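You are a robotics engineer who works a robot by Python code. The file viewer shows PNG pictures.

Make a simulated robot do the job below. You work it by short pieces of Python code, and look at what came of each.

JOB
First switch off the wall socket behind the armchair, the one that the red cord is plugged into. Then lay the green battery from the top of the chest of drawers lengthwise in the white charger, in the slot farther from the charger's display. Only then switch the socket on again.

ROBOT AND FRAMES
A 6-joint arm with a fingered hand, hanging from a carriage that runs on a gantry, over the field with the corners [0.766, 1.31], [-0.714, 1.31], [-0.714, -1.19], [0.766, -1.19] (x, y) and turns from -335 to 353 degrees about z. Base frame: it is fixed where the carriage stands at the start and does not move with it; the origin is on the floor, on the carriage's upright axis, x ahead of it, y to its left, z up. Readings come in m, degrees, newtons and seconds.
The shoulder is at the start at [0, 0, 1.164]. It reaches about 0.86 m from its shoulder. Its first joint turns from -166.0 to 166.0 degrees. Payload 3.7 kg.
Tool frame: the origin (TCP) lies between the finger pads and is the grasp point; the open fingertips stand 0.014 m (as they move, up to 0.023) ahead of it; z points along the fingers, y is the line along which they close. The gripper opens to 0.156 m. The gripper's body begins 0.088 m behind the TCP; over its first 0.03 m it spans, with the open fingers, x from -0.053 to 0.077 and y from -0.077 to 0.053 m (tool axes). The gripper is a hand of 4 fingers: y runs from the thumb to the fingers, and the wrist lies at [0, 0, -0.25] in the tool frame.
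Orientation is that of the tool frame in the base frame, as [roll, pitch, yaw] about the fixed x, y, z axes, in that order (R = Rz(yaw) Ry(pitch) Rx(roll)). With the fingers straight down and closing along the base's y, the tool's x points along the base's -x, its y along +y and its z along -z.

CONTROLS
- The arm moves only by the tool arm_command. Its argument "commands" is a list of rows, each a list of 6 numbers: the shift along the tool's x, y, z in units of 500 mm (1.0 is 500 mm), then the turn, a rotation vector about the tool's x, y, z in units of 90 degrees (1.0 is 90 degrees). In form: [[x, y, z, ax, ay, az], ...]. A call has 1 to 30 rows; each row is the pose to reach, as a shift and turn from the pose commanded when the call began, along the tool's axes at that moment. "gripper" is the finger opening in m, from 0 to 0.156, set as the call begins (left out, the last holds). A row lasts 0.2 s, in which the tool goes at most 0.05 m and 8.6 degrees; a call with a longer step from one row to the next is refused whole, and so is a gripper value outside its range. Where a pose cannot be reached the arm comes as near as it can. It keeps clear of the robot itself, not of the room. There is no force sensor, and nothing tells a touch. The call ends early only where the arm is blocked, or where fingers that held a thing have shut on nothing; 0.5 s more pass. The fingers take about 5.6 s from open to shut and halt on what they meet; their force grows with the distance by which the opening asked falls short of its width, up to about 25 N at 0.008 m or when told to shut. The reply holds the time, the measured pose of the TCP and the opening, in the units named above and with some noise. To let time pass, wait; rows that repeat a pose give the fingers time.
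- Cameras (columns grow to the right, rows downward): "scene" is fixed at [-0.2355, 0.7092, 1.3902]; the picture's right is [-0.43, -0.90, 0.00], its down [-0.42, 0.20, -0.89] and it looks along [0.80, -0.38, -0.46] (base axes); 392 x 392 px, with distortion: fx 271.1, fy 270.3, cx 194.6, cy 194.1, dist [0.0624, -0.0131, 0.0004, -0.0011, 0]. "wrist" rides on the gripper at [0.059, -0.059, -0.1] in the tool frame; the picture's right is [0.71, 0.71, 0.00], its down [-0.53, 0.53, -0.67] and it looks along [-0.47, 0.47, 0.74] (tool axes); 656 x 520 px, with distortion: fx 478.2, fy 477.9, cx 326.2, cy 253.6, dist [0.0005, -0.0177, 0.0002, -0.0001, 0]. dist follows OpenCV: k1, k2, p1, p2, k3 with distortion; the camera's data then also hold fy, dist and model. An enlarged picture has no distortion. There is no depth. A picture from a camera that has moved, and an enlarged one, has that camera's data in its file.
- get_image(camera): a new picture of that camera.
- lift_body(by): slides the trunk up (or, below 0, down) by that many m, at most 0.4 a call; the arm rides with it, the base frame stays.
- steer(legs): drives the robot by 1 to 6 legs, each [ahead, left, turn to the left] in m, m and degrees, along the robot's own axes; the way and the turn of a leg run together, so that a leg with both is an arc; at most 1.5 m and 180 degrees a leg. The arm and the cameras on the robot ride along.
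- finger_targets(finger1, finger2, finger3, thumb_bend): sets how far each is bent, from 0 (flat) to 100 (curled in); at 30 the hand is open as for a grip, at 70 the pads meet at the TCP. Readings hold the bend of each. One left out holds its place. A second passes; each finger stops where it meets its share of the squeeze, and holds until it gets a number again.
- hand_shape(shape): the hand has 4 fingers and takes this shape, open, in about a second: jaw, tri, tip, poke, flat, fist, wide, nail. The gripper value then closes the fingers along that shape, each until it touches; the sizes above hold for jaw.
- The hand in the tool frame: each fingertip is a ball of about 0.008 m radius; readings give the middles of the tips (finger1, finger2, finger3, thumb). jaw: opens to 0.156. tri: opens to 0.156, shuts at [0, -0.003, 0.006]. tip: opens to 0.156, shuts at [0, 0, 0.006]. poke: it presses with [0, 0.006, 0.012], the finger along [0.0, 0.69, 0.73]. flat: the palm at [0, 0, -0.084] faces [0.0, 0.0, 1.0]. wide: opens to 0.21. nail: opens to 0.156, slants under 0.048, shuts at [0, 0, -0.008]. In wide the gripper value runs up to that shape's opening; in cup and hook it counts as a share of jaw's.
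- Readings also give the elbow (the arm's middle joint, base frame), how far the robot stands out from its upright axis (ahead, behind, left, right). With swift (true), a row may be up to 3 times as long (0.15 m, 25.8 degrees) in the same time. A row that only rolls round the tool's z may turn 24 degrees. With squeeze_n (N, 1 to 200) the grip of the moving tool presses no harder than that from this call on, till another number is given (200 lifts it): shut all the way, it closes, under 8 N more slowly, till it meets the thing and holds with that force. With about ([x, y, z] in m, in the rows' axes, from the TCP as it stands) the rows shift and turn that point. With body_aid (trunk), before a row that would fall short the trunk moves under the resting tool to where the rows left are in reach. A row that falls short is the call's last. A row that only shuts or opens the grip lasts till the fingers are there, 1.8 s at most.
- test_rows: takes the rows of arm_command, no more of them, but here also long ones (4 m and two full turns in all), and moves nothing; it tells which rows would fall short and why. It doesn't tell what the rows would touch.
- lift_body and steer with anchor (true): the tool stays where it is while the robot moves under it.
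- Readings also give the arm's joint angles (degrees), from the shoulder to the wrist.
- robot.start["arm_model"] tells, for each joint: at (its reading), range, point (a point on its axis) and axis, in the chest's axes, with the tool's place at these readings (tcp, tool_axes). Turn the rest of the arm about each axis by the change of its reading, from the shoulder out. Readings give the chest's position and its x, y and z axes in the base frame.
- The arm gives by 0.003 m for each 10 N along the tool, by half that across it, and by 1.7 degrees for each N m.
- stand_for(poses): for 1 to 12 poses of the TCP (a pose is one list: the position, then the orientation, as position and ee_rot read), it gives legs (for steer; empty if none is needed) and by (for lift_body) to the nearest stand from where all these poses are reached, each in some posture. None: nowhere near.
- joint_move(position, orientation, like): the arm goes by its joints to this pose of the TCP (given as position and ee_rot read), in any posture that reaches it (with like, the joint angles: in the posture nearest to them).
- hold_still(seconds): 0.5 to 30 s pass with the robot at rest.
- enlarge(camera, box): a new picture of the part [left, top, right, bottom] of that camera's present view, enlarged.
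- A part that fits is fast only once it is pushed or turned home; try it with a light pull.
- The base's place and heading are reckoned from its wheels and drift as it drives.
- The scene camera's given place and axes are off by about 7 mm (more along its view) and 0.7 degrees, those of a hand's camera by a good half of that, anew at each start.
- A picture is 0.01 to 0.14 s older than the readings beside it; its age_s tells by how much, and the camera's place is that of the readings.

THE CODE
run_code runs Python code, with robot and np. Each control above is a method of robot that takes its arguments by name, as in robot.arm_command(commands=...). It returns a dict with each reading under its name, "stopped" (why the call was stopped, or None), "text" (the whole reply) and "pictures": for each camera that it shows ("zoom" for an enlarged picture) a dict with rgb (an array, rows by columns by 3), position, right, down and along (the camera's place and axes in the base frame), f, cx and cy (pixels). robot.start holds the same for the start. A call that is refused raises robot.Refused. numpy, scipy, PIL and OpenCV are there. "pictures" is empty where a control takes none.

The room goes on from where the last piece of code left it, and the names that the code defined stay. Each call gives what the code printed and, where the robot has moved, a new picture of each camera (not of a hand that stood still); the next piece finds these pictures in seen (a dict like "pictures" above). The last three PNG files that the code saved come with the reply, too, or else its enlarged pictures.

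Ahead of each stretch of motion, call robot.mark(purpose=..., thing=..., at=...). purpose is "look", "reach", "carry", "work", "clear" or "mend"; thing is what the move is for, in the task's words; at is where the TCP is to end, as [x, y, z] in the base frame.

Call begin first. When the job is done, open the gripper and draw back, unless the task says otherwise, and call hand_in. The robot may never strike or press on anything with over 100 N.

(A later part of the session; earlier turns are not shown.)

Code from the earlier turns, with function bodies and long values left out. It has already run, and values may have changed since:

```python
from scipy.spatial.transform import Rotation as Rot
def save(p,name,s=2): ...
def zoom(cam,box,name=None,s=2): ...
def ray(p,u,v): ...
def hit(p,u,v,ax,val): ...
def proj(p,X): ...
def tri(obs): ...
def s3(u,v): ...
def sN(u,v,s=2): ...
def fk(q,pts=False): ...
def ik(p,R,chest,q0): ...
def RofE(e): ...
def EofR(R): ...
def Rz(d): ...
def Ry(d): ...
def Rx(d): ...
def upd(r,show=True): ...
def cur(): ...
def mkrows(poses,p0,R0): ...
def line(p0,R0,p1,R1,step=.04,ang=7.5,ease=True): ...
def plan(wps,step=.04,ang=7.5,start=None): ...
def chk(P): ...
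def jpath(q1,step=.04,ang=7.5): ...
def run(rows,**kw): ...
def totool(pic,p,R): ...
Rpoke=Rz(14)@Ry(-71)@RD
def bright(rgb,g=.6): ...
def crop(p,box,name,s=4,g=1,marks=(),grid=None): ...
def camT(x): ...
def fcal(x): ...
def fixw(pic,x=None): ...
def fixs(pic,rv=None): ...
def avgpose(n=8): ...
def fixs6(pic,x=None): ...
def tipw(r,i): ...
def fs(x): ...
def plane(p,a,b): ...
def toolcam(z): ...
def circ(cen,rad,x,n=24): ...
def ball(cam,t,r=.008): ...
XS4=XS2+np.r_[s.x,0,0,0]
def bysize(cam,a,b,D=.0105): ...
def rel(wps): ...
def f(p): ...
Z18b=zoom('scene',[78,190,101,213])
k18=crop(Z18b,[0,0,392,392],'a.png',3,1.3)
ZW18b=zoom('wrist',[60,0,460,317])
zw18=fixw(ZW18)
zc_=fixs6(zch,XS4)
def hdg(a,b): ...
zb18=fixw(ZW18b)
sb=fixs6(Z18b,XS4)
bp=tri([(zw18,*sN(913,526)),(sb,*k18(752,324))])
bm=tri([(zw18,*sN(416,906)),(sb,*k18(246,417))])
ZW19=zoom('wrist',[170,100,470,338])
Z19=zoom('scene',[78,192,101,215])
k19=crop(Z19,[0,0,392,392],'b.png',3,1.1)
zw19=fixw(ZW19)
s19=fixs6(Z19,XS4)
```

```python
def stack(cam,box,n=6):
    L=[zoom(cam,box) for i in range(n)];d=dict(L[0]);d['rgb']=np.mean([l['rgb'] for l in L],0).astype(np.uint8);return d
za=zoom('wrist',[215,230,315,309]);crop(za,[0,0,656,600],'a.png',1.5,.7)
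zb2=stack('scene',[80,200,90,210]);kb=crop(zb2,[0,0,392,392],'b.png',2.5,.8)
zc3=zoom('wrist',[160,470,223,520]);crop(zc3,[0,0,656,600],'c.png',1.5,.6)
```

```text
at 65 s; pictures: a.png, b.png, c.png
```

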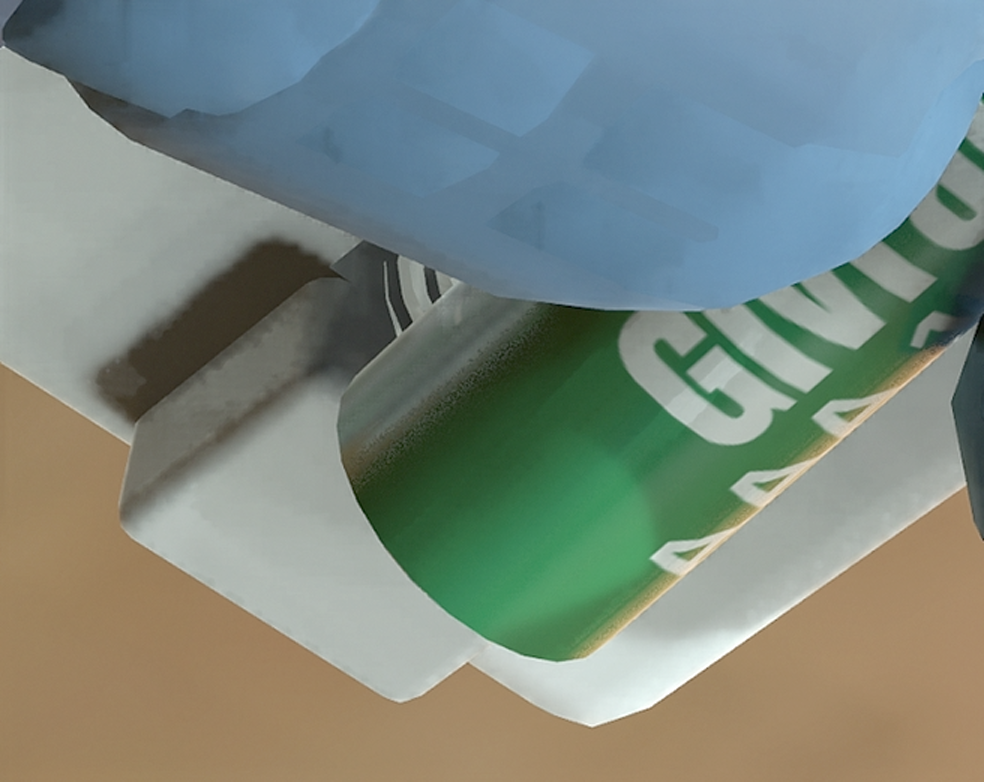

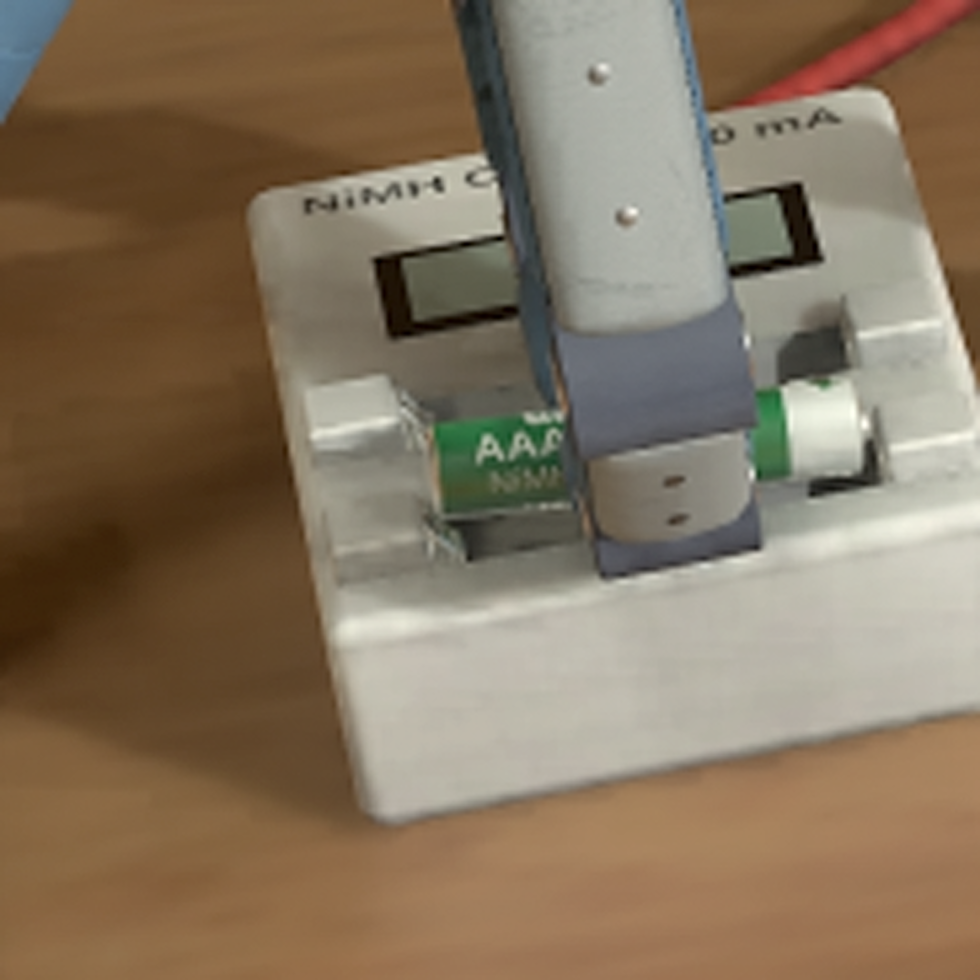

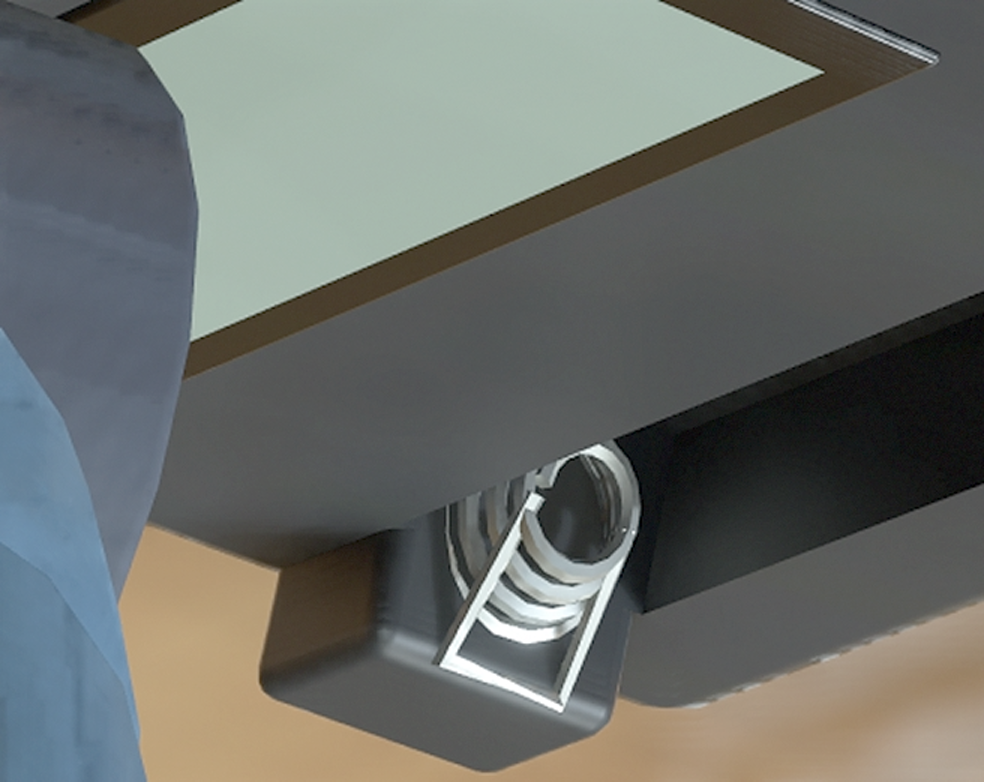

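```python
robot.mark(purpose='carry',thing='green battery',at=[.8846,.6803,.8055])
r=run(rel([[-.0013,0,-.0007],[-.0015,-.0002,-.0019]]))
ZW20a=zoom('wrist',[170,100,470,338])
r20=run([[0,0,0,0,0,0]],gripper=.02)
ZW20=zoom('wrist',[170,100,470,338]);Z20=zoom('scene',[78,192,101,215])
crop(ZW20a,[0,0,656,600],'c.png',1.5,.8);crop(ZW20,[0,0,656,600],'a.png',2,.8);k19=crop(Z20,[0,0,392,392],'b.png',3,1.1)
```

```text
{'stopped': None, 'clock': 65.6, 'position': [0.8847, 0.6804, 0.8072], 'ee_rot': [-179.9, -0.1, -89.2], 'grip_width': 0.0063, 'bend': [14.0, 74.0, 23.0, 62.0], 'joint angles': [51.0, -1.7, 0.0, 75.4, 0.4, -73.6, 128.6], 'robot x, y, heading': [0.7163, 0.8901, 0.7], 'chest position': [0.7132, 0.8897, 1.5055]}
fingertips: [[0.103, -0.0006, -0.0021], [-0.0005, 0.0095, -0.0078], [-0.0935, -0.0007, 0.0028], [0.0005, -0.0109, -0.0078]]
{'stopped': None, 'clock': 67.1, 'position': [0.8844, 0.6807, 0.8069], 'ee_rot': [-179.9, -0.1, -89.2], 'grip_width': 0.0191, 'bend': [6.0, 71.0, 7.0, 59.0], 'joint angles': [51.0, -1.7, 0.0, 75.3, 0.4, -73.5, 128.6], 'robot x, y, heading': [0.7163, 0.8901, 0.7], 'chest position': [0.7131, 0.8898, 1.5055]}
fingertips: [[0.1119, 0.0004, -0.0085], [0.0, 0.0183, -0.0073], [-0.1111, 0.0006, -0.0076], [0.0002, -0.0178, -0.0082]]
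at 67 s; pictures: scene, wrist, c.png, a.png, b.png
```

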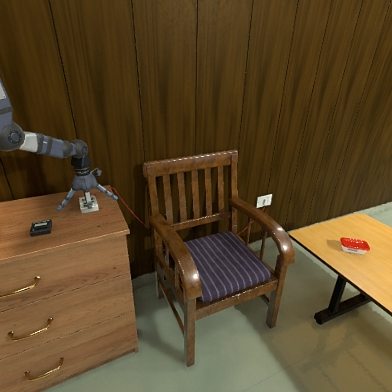

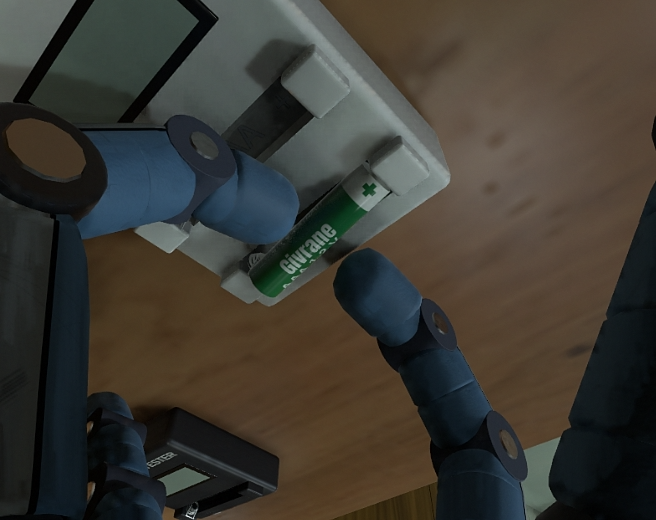

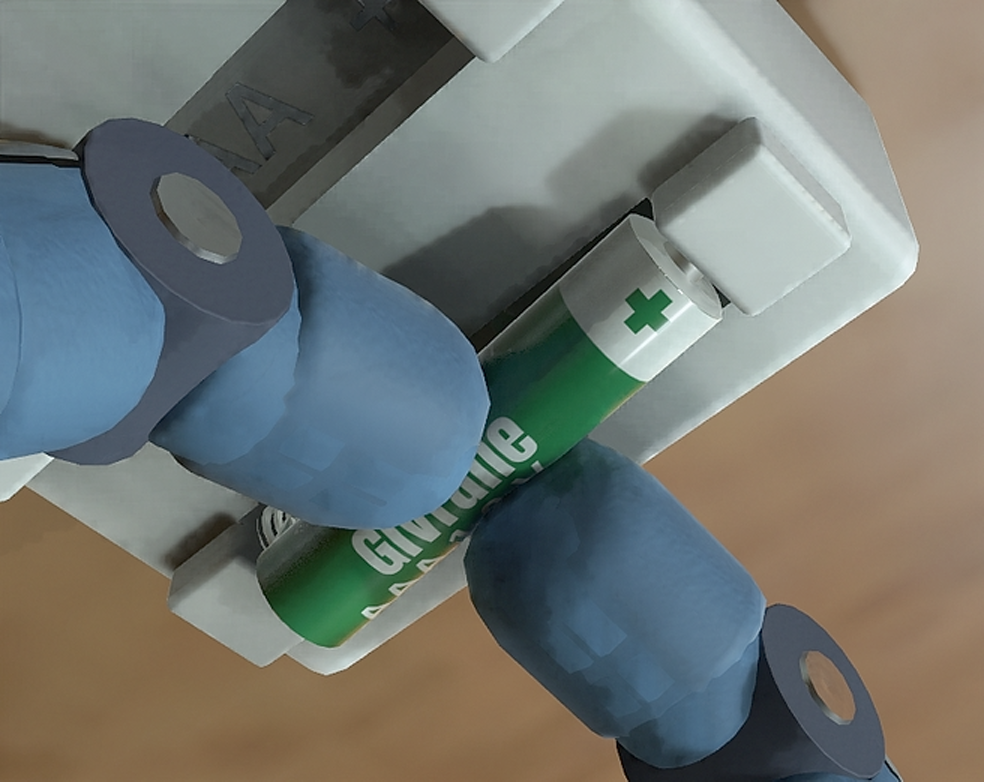

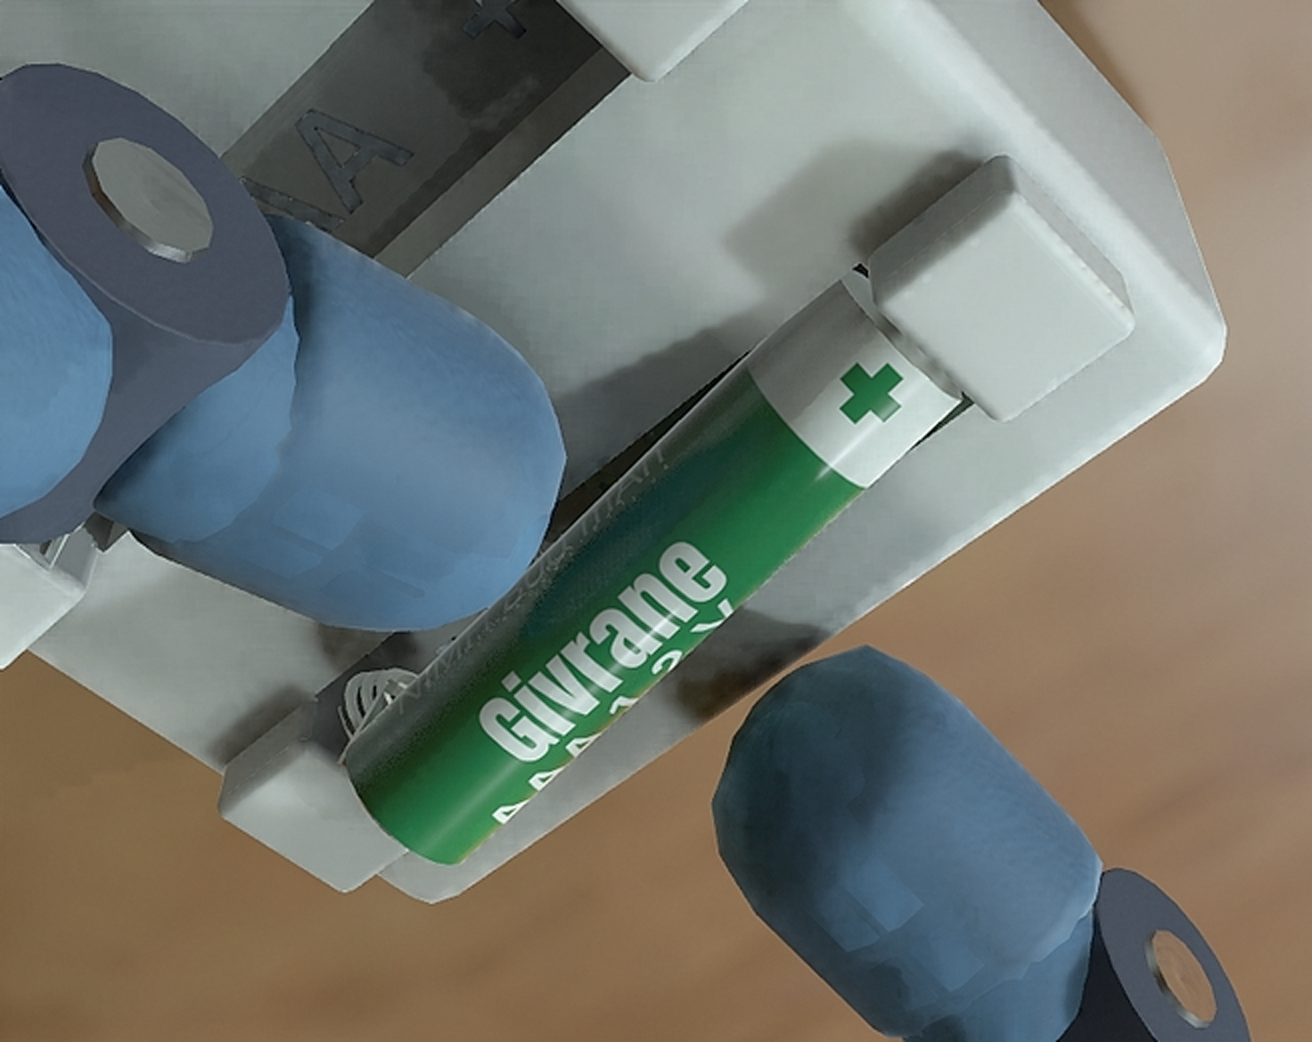

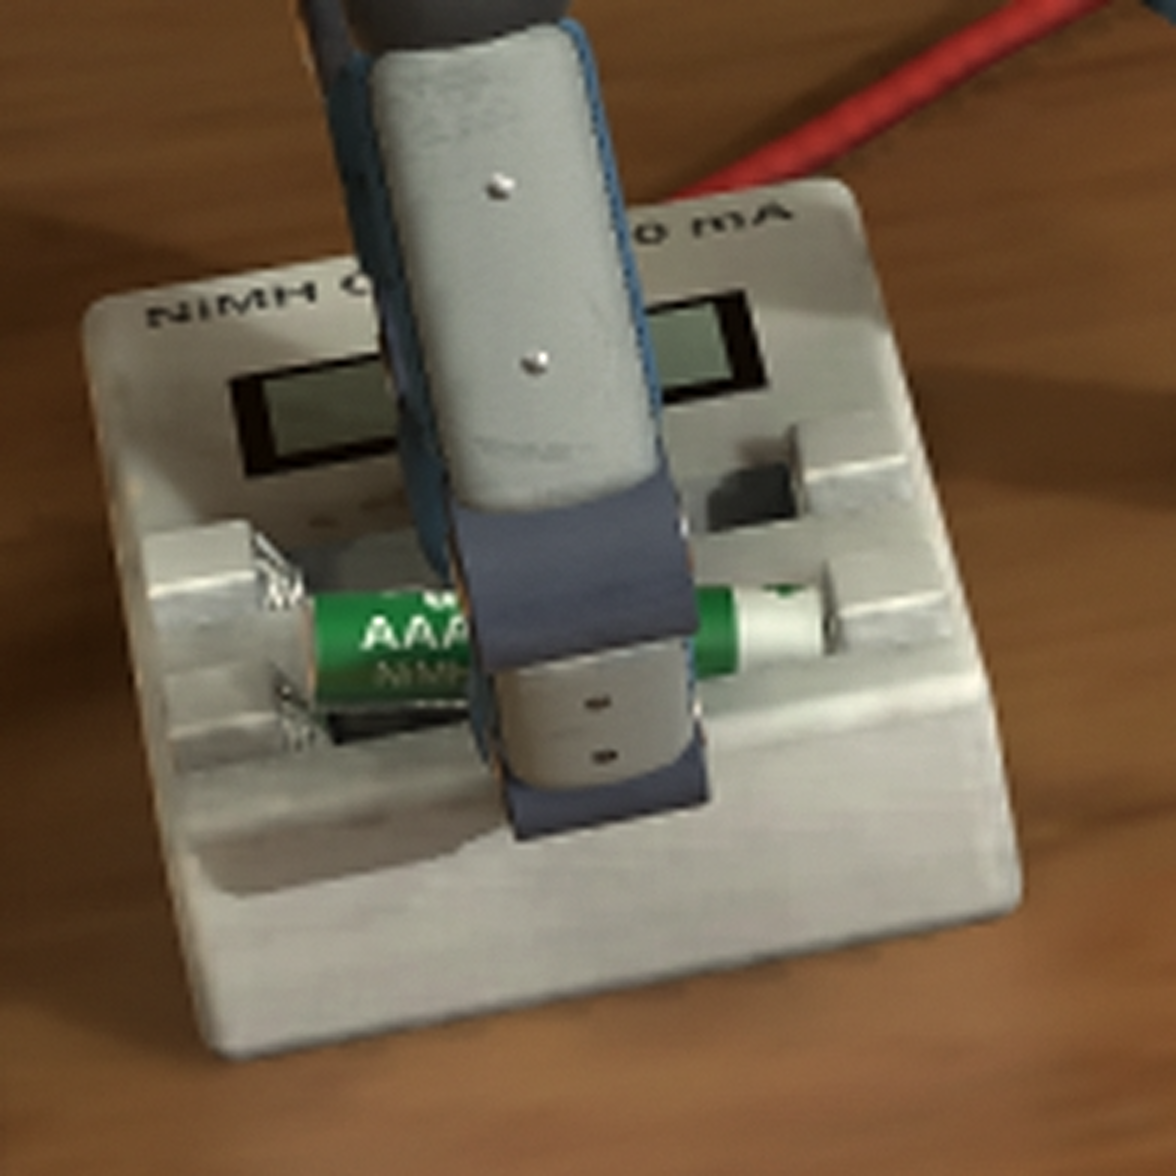

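```python
robot.mark(purpose='reach',thing='green battery',at=[.8845,.6925,.844])
run(rel([[0,0,.008],[0,.002,.02],[0,.008,.032],[0,.012,.039]]),squeeze_n=200)
r21=upd(robot.hand_shape(shape='poke'));print(r21['fingertips'])
ZW21=zoom('wrist',[200,40,480,262]);Z21=zoom('scene',[74,183,104,213])
crop(ZW21,[0,0,656,600],'a.png',2,.8);k21=crop(Z21,[0,0,392,392],'b.png',3,1.1)
```

```text
{'stopped': None, 'clock': 68.4, 'position': [0.8852, 0.6914, 0.8456], 'ee_rot': [-179.9, -0.2, -89.2], 'grip_width': 0.0191, 'bend': [6.0, 71.0, 4.0, 59.0], 'joint angles': [49.2, -5.6, 0.0, 88.1, 1.1, -82.4, 129.8], 'robot x, y, heading': [0.7163, 0.8901, 0.7], 'chest position': [0.7131, 0.8898, 1.5055]}
fingertips: [[0.1119, 0.0004, -0.0085], [0.0, 0.0183, -0.0073], [-0.1144, 0.0, -0.0108], [0.0002, -0.0178, -0.0082]]
{'stopped': None, 'clock': 70.0, 'position': [0.8853, 0.6913, 0.8455], 'ee_rot': [-179.9, -0.1, -89.2], 'grip_width': 0.0, 'bend': [77.0, 76.0, 77.0, 90.0], 'joint angles': [49.3, -5.5, 0.0, 88.0, 1.0, -82.4, 129.8], 'robot x, y, heading': [0.7163, 0.8901, 0.7], 'chest position': [0.7131, 0.8898, 1.5055]}
[[0.0204, 0.0, -0.0281], [-0.0002, 0.0218, -0.0306], [-0.0226, 0.0, -0.031], [0.0005, -0.0004, 0.006]]
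at 70 s; pictures: scene, wrist, a.png, b.png
```

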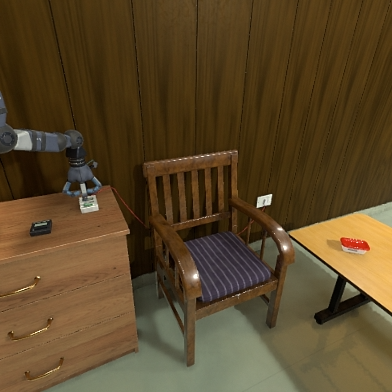

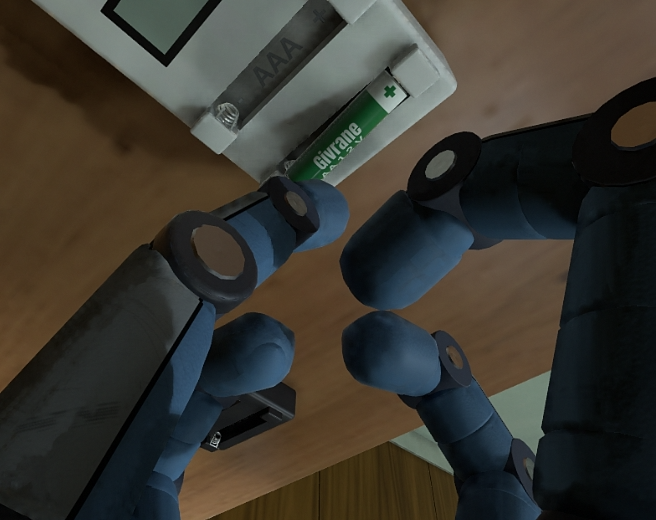

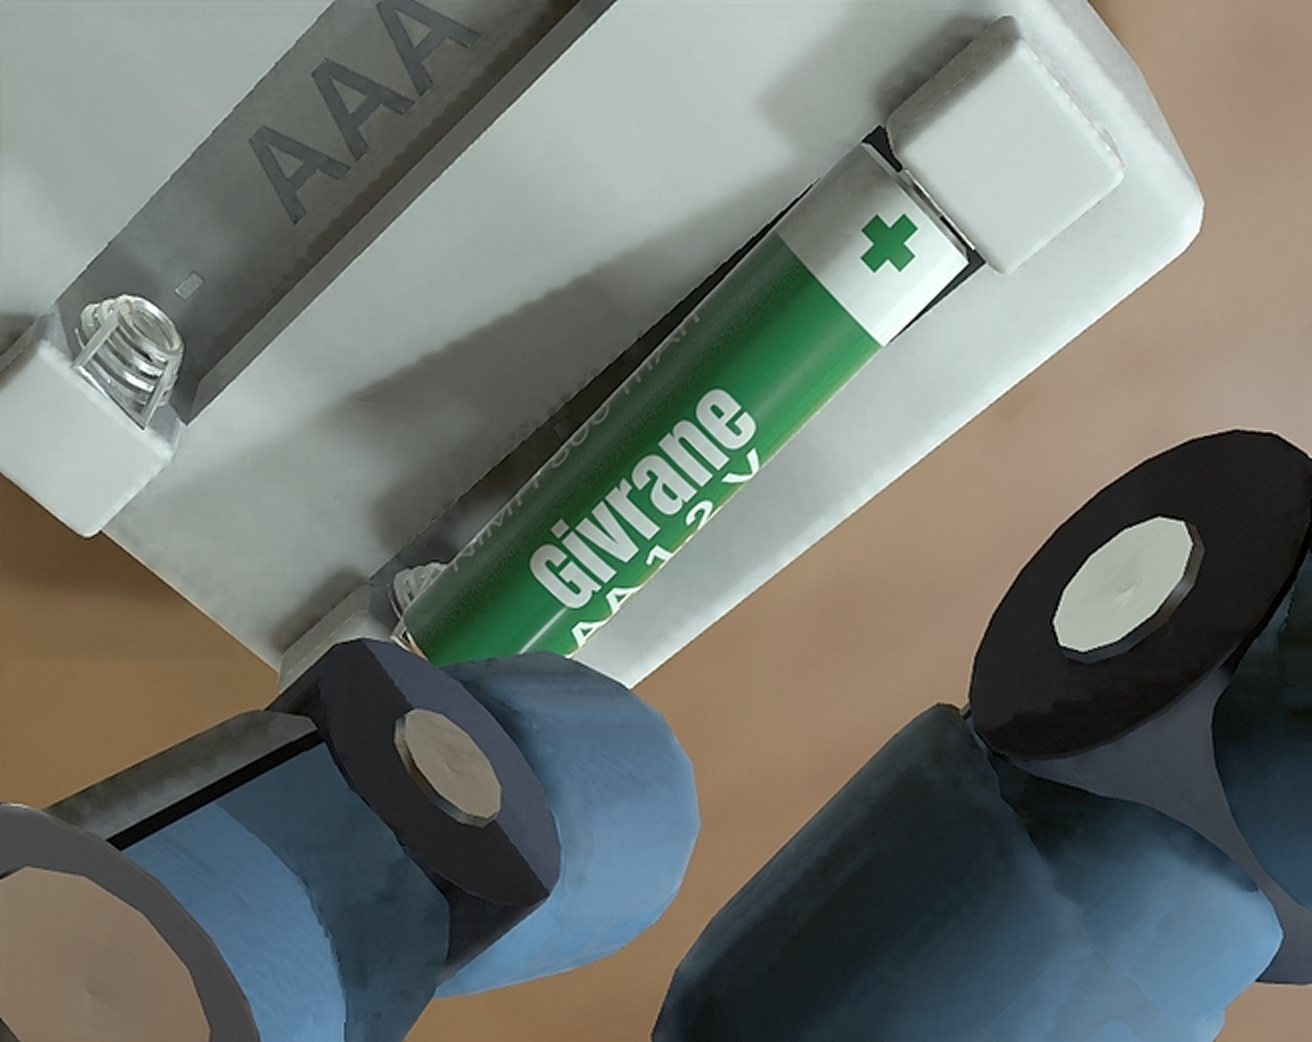

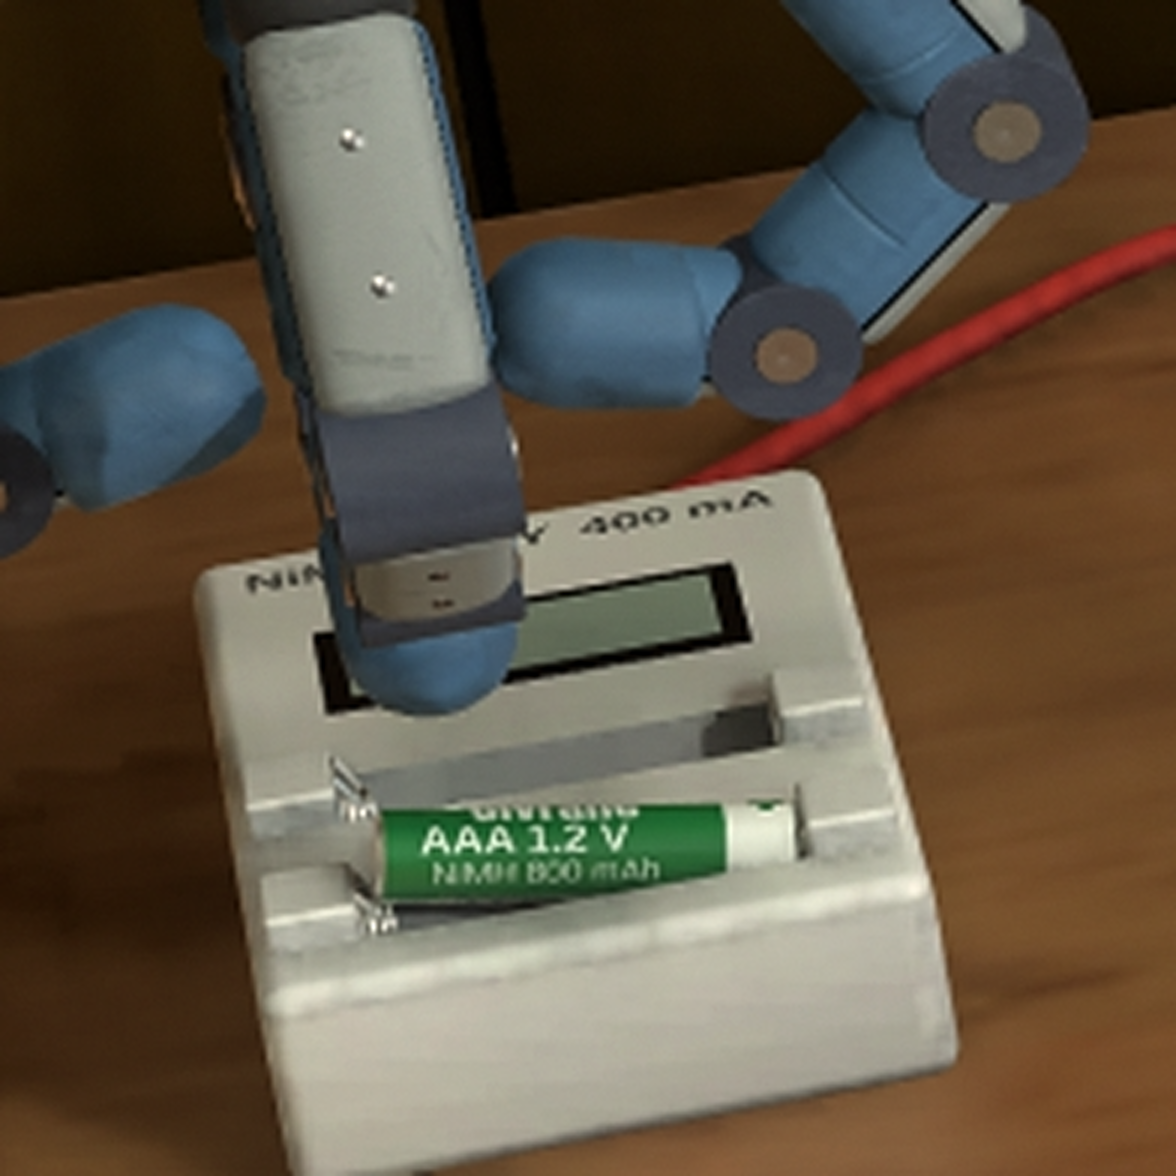

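```python
zw21=fixw(ZW21);s21=fixs6(Z21,XS4);p21,R21=zw21['pt'],zw21['Rt'];print(p21)
for n,o in (('plus',[(zw21,*sN(889,243)),(s21,*k21(768,803))]),('face',[(zw21,*sN(916,202)),(s21,*k21(791,843))]),('disp2',[(fixw(seen['wrist']),166,67),(s21,*k21(327,715))]),('slot front+',[(zw21,*sN(990,258)),(s21,*k21(808,858))])):
    X,e=tri(o);print(n,X,np.round(e,4),R21.T@(X-p21))
print('slot back edge',hit(zw21,*sN(371,580),2,.805),hit(zw21,*sN(880,127),2,.805))
print('minus end',hit(s21,*k21(379,853),0,.8843))
z21=toolcam(ZW21)
print('thumb pin',hit(z21,*sN(453,765),0,.0087),'tip',hit(z21,*sN(562,825),0,0))
print('tip in scene',(proj(s21,p21+R21@[0,-.0004,.006])+.5)*3)
```

```text
[0.8847 0.6929 0.8454]
plus [0.886  0.662  0.8088] [0.0004 0.0004] [ 0.0308 -0.0008  0.0367]
face [0.8849 0.6602 0.8039] [0.0002 0.0002] [0.0325 0.0003 0.0416]
disp2 [0.9355 0.7042 0.8052] [0.0006 0.0006] [-0.0107 -0.051   0.0402]
slot front+ [0.879  0.659  0.8047] [0.0002 0.0002] [0.0337 0.0062 0.0408]
slot back edge [0.8911 0.7055 0.805 ] [0.8906 0.6588 0.805 ]
minus end [0.8843 0.7017 0.8124]
thumb pin [ 0.0087 -0.015  -0.011 ] tip [0.     0.0007 0.0066]
tip in scene [421.4079 614.6583]
at 70 s; pictures: none, as the robot has not moved
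```

```python
robot.mark(purpose='work',thing='green battery',at=[.886,.692,.8205])
r22=run(rel([[.0006,0,-.006],[.001,0,-.012],[.001,0,-.016],[.001,0,-.019],[.001,0,-.022],[.001,0,-.025]]))
ZW22=zoom('wrist',[200,60,480,282]);Z22=zoom('scene',[76,190,102,216])
crop(ZW22,[0,0,656,600],'a.png',2,.8);k22=crop(Z22,[0,0,392,392],'b.png',3,1.)
```

```text
{'stopped': None, 'clock': 71.7, 'position': [0.8863, 0.6918, 0.8221], 'ee_rot': [180.0, -0.1, -89.2], 'grip_width': 0.0, 'bend': [77.0, 77.0, 77.0, 92.0], 'joint angles': [49.2, -4.1, 0.0, 81.3, 0.6, -77.1, 130.2], 'robot x, y, heading': [0.7163, 0.8901, 0.7], 'chest position': [0.713, 0.8898, 1.5055]}
fingertips: [[0.0229, 0.0005, -0.0322], [0.0006, 0.0228, -0.0312], [-0.0231, 0.0006, -0.0315], [-0.0001, 0.0018, 0.0047]]
at 72 s; pictures: scene, wrist, a.png, b.png
```

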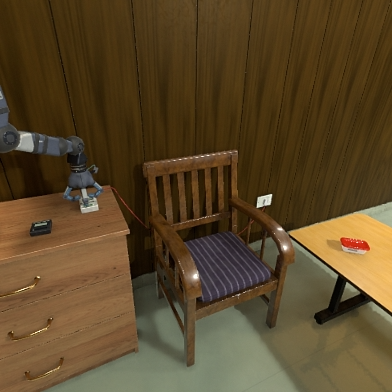

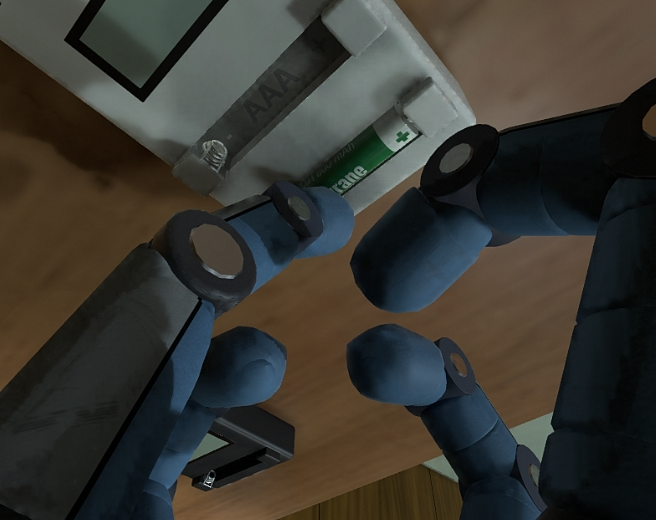

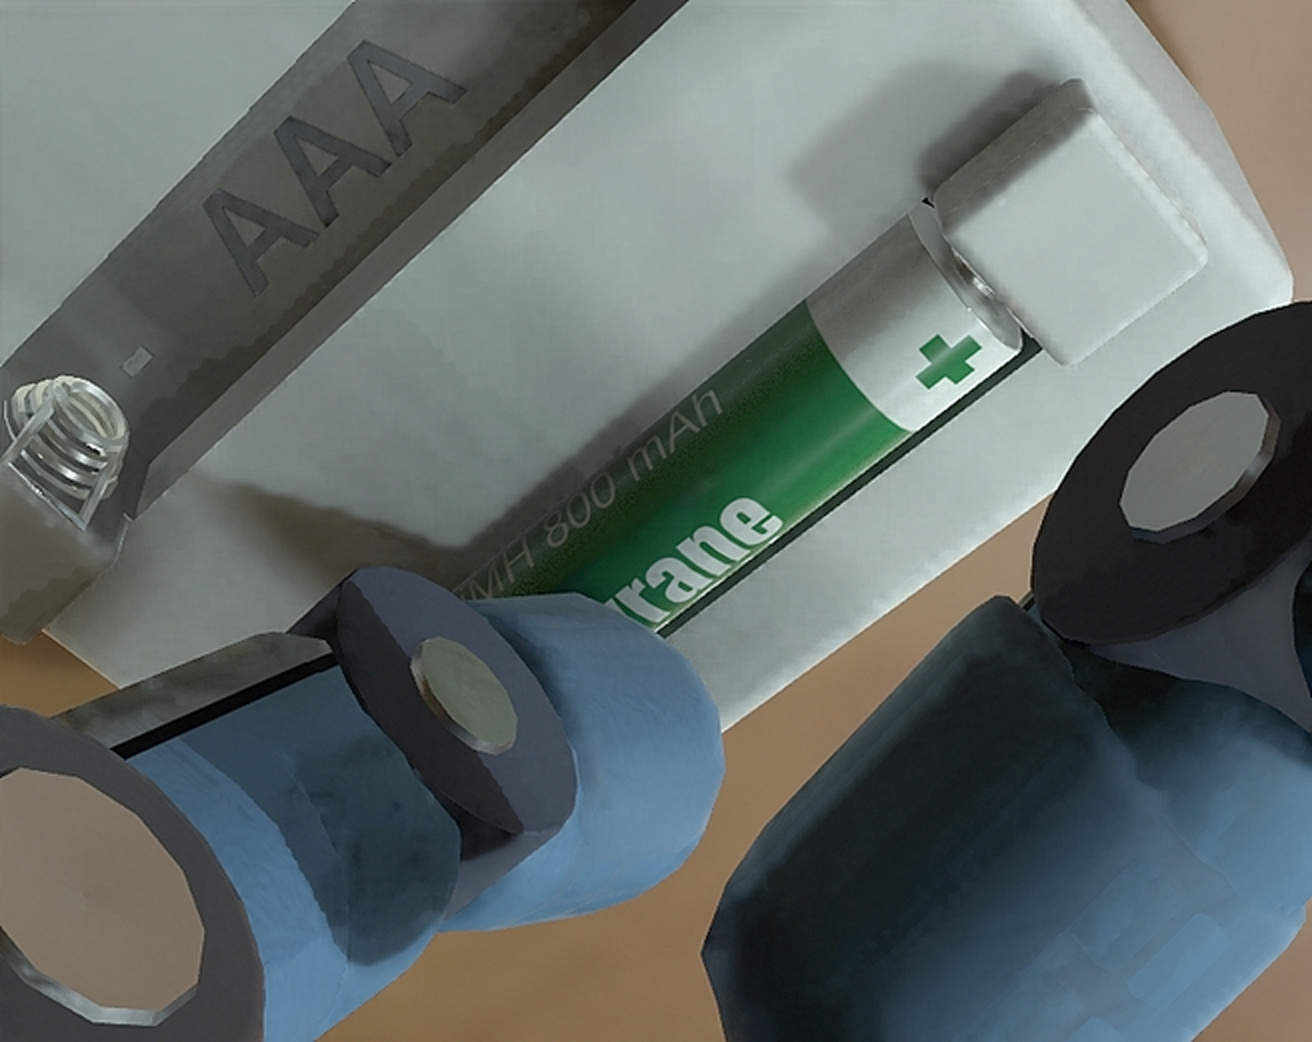

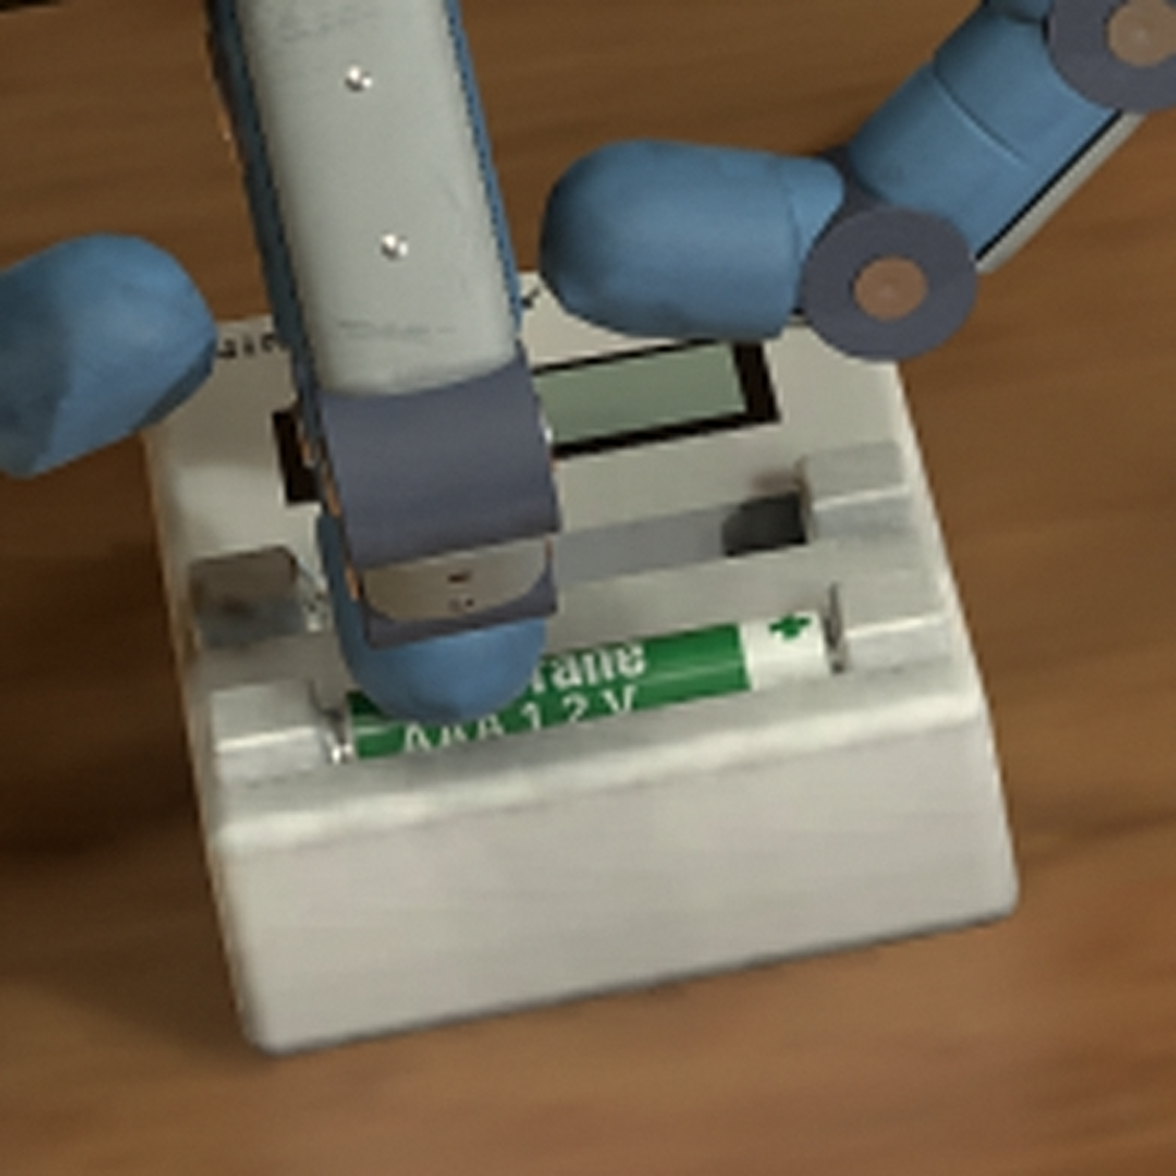

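```python
s22=fixs6(Z22,XS4);zw22=fixw(ZW22)
print('top silhouette',hit(s22,*k22(348,692),0,.8875),hit(s22,*k22(815,611),0,.8875))
print('wrist silhouette',hit(zw22,*sN(655,625),0,.8805),hit(zw22,*sN(1020,348),0,.8805))
ch=np.array(r22['chest position']);p,R=cur();p=p-[0,0,.0016]
qa,_=ik(p+[0,0,.03],R,ch,r22['joint angles'])
tgt=np.array([ch[0]+.36,ch[1]+.05,1.045])
qb,e=ik(tgt,Rpoke,ch,[25,-25,0,112,-38,-15,-3]);print(qb,e)
P=[(p+[0,0,d],R) for d in (.005,.015,.03)]
N=21;w=np.r_[.6,np.ones(N-2),.5];s_=np.cumsum(w)/w.sum()
for t in s_:
    T,Rr=fk(qa+(qb-qa)*t);P.append((T+ch,Rot.from_matrix(Rr).as_matrix()))
pts=np.array([[0,0,.014],[.08,0,-.044],[-.08,0,-.044],[0,.08,-.044],[.044,0,-.01],[-.044,0,-.01],[0,.044,-.01],[.077,-.077,-.088]])
for (a,Ra),(b,Rb) in zip(P,P[1:]):
    X=b+pts@Rb.T;print(b,round(np.linalg.norm(b-a),3),round(np.degrees(Rot.from_matrix(Ra.T@Rb).magnitude()),1),'minz',X[:,2].min().round(3),'maxx',X[:,0].max().round(3))
rows=[[float(x) for x in r] for r in mkrows(P,p,R)];print(robot.test_rows(commands=rows)['text'])
```

```text
top silhouette [0.8875 0.7019 0.8083] [0.8875 0.6599 0.8074]
wrist silhouette [0.8805 0.6874 0.8043] [0.8805 0.6592 0.8055]
[ 21.8134 -27.1782   0.     111.245  -34.7838 -14.1558  -3.5798] 1.4091373947333115e-10
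[0.8863 0.6918 0.8355] 0.01 0.0 minz 0.822 maxx 0.964
[0.8863 0.6918 0.8505] 0.015 0.0 minz 0.837 maxx 0.964
[0.894  0.6916 0.8507] 0.008 6.2 minz 0.837 maxx 0.977
[0.9074 0.6923 0.8519] 0.013 10.3 minz 0.838 maxx 0.996
[0.9212 0.6944 0.8541] 0.014 10.3 minz 0.84 maxx 1.012
[0.9355 0.6978 0.8574] 0.015 10.3 minz 0.844 maxx 1.025
[0.95   0.7027 0.8617] 0.016 10.2 minz 0.848 maxx 1.035
[0.9644 0.7091 0.8671] 0.017 10.2 minz 0.854 maxx 1.042
[0.9787 0.717  0.8735] 0.018 10.1 minz 0.861 maxx 1.045
[0.9927 0.7264 0.8809] 0.018 10.1 minz 0.868 maxx 1.045
[1.0062 0.7373 0.8892] 0.019 10.0 minz 0.876 maxx 1.055
[1.0189 0.7496 0.8985] 0.02 10.0 minz 0.884 maxx 1.063
[1.0308 0.7634 0.9088] 0.021 9.9 minz 0.893 maxx 1.069
[1.0416 0.7784 0.9199] 0.022 9.8 minz 0.904 maxx 1.071
[1.0512 0.7946 0.9319] 0.022 9.7 minz 0.916 maxx 1.072
[1.0595 0.8119 0.9447] 0.023 9.6 minz 0.929 maxx 1.075
[1.0663 0.8301 0.9583] 0.024 9.5 minz 0.944 maxx 1.08
[1.0715 0.8491 0.9727] 0.024 9.4 minz 0.961 maxx 1.086
[1.075  0.8688 0.9877] 0.025 9.3 minz 0.978 maxx 1.089
[1.0767 0.8889 1.0034] 0.026 9.2 minz 0.997 maxx 1.089
[1.0767 0.9092 1.0196] 0.026 9.0 minz 0.999 maxx 1.089
[1.0747 0.9296 1.0364] 0.027 8.9 minz 1.0 maxx 1.087
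[1.073  0.9398 1.045 ] 0.013 4.4 minz 1.001 maxx 1.086
would fall short: row 23 (row 23: joint 4 at its end (1 is at the shoulder); short by 0.023 m and 291.0 degrees; another posture of the arm reaches the last pose; with body_aid the robot looks for a place from which the rows are in reach)
fingertips at the last pose, as now bent (base frame): [[1.038, 0.955, 1.056], [1.051, 0.934, 1.078], [1.049, 0.91, 1.056], [1.078, 0.941, 1.046]]
at 72 s; pictures: scene, wrist
```

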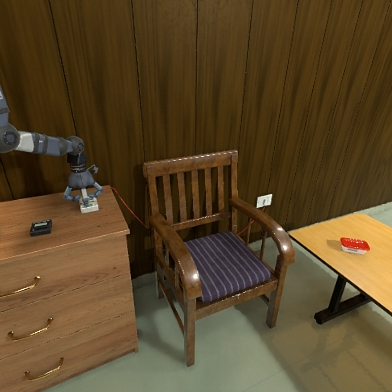

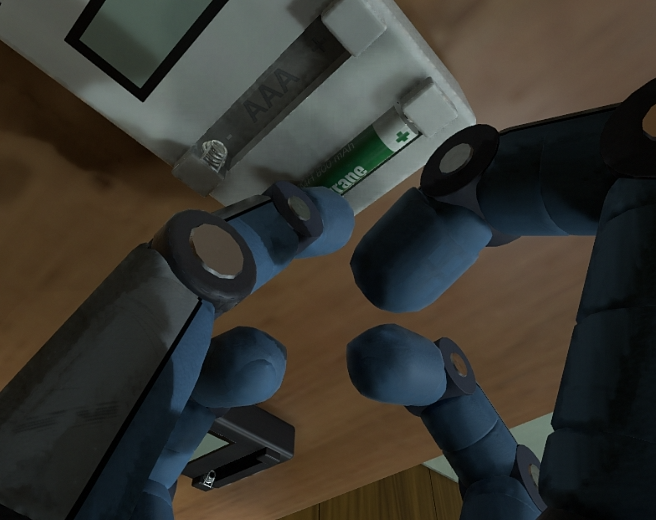

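```python
robot.mark(purpose='clear',thing='green battery',at=[.886,.692,.853])
r23=run(rel([[0,0,.006],[0,0,.018],[0,0,.033]]))
ZW23=zoom('wrist',[200,20,480,242]);Z23=zoom('scene',[76,190,102,216])
crop(ZW23,[0,0,656,600],'a.png',2,.8);k23=crop(Z23,[0,0,392,392],'b.png',3,1.)
```

```text
{'stopped': None, 'clock': 72.7, 'position': [0.8846, 0.6937, 0.8532], 'ee_rot': [-179.9, -0.2, -89.2], 'grip_width': 0.0, 'bend': [77.0, 77.0, 77.0, 90.0], 'joint angles': [49.0, -5.8, 0.0, 90.1, 1.2, -84.1, 129.8], 'robot x, y, heading': [0.7163, 0.8901, 0.7], 'chest position': [0.7131, 0.8898, 1.5055]}
fingertips: [[0.0229, 0.0005, -0.0322], [0.0006, 0.0228, -0.0312], [-0.0231, 0.0006, -0.0315], [0.0, 0.0, 0.006]]
at 73 s; pictures: scene, wrist, a.png, b.png
```

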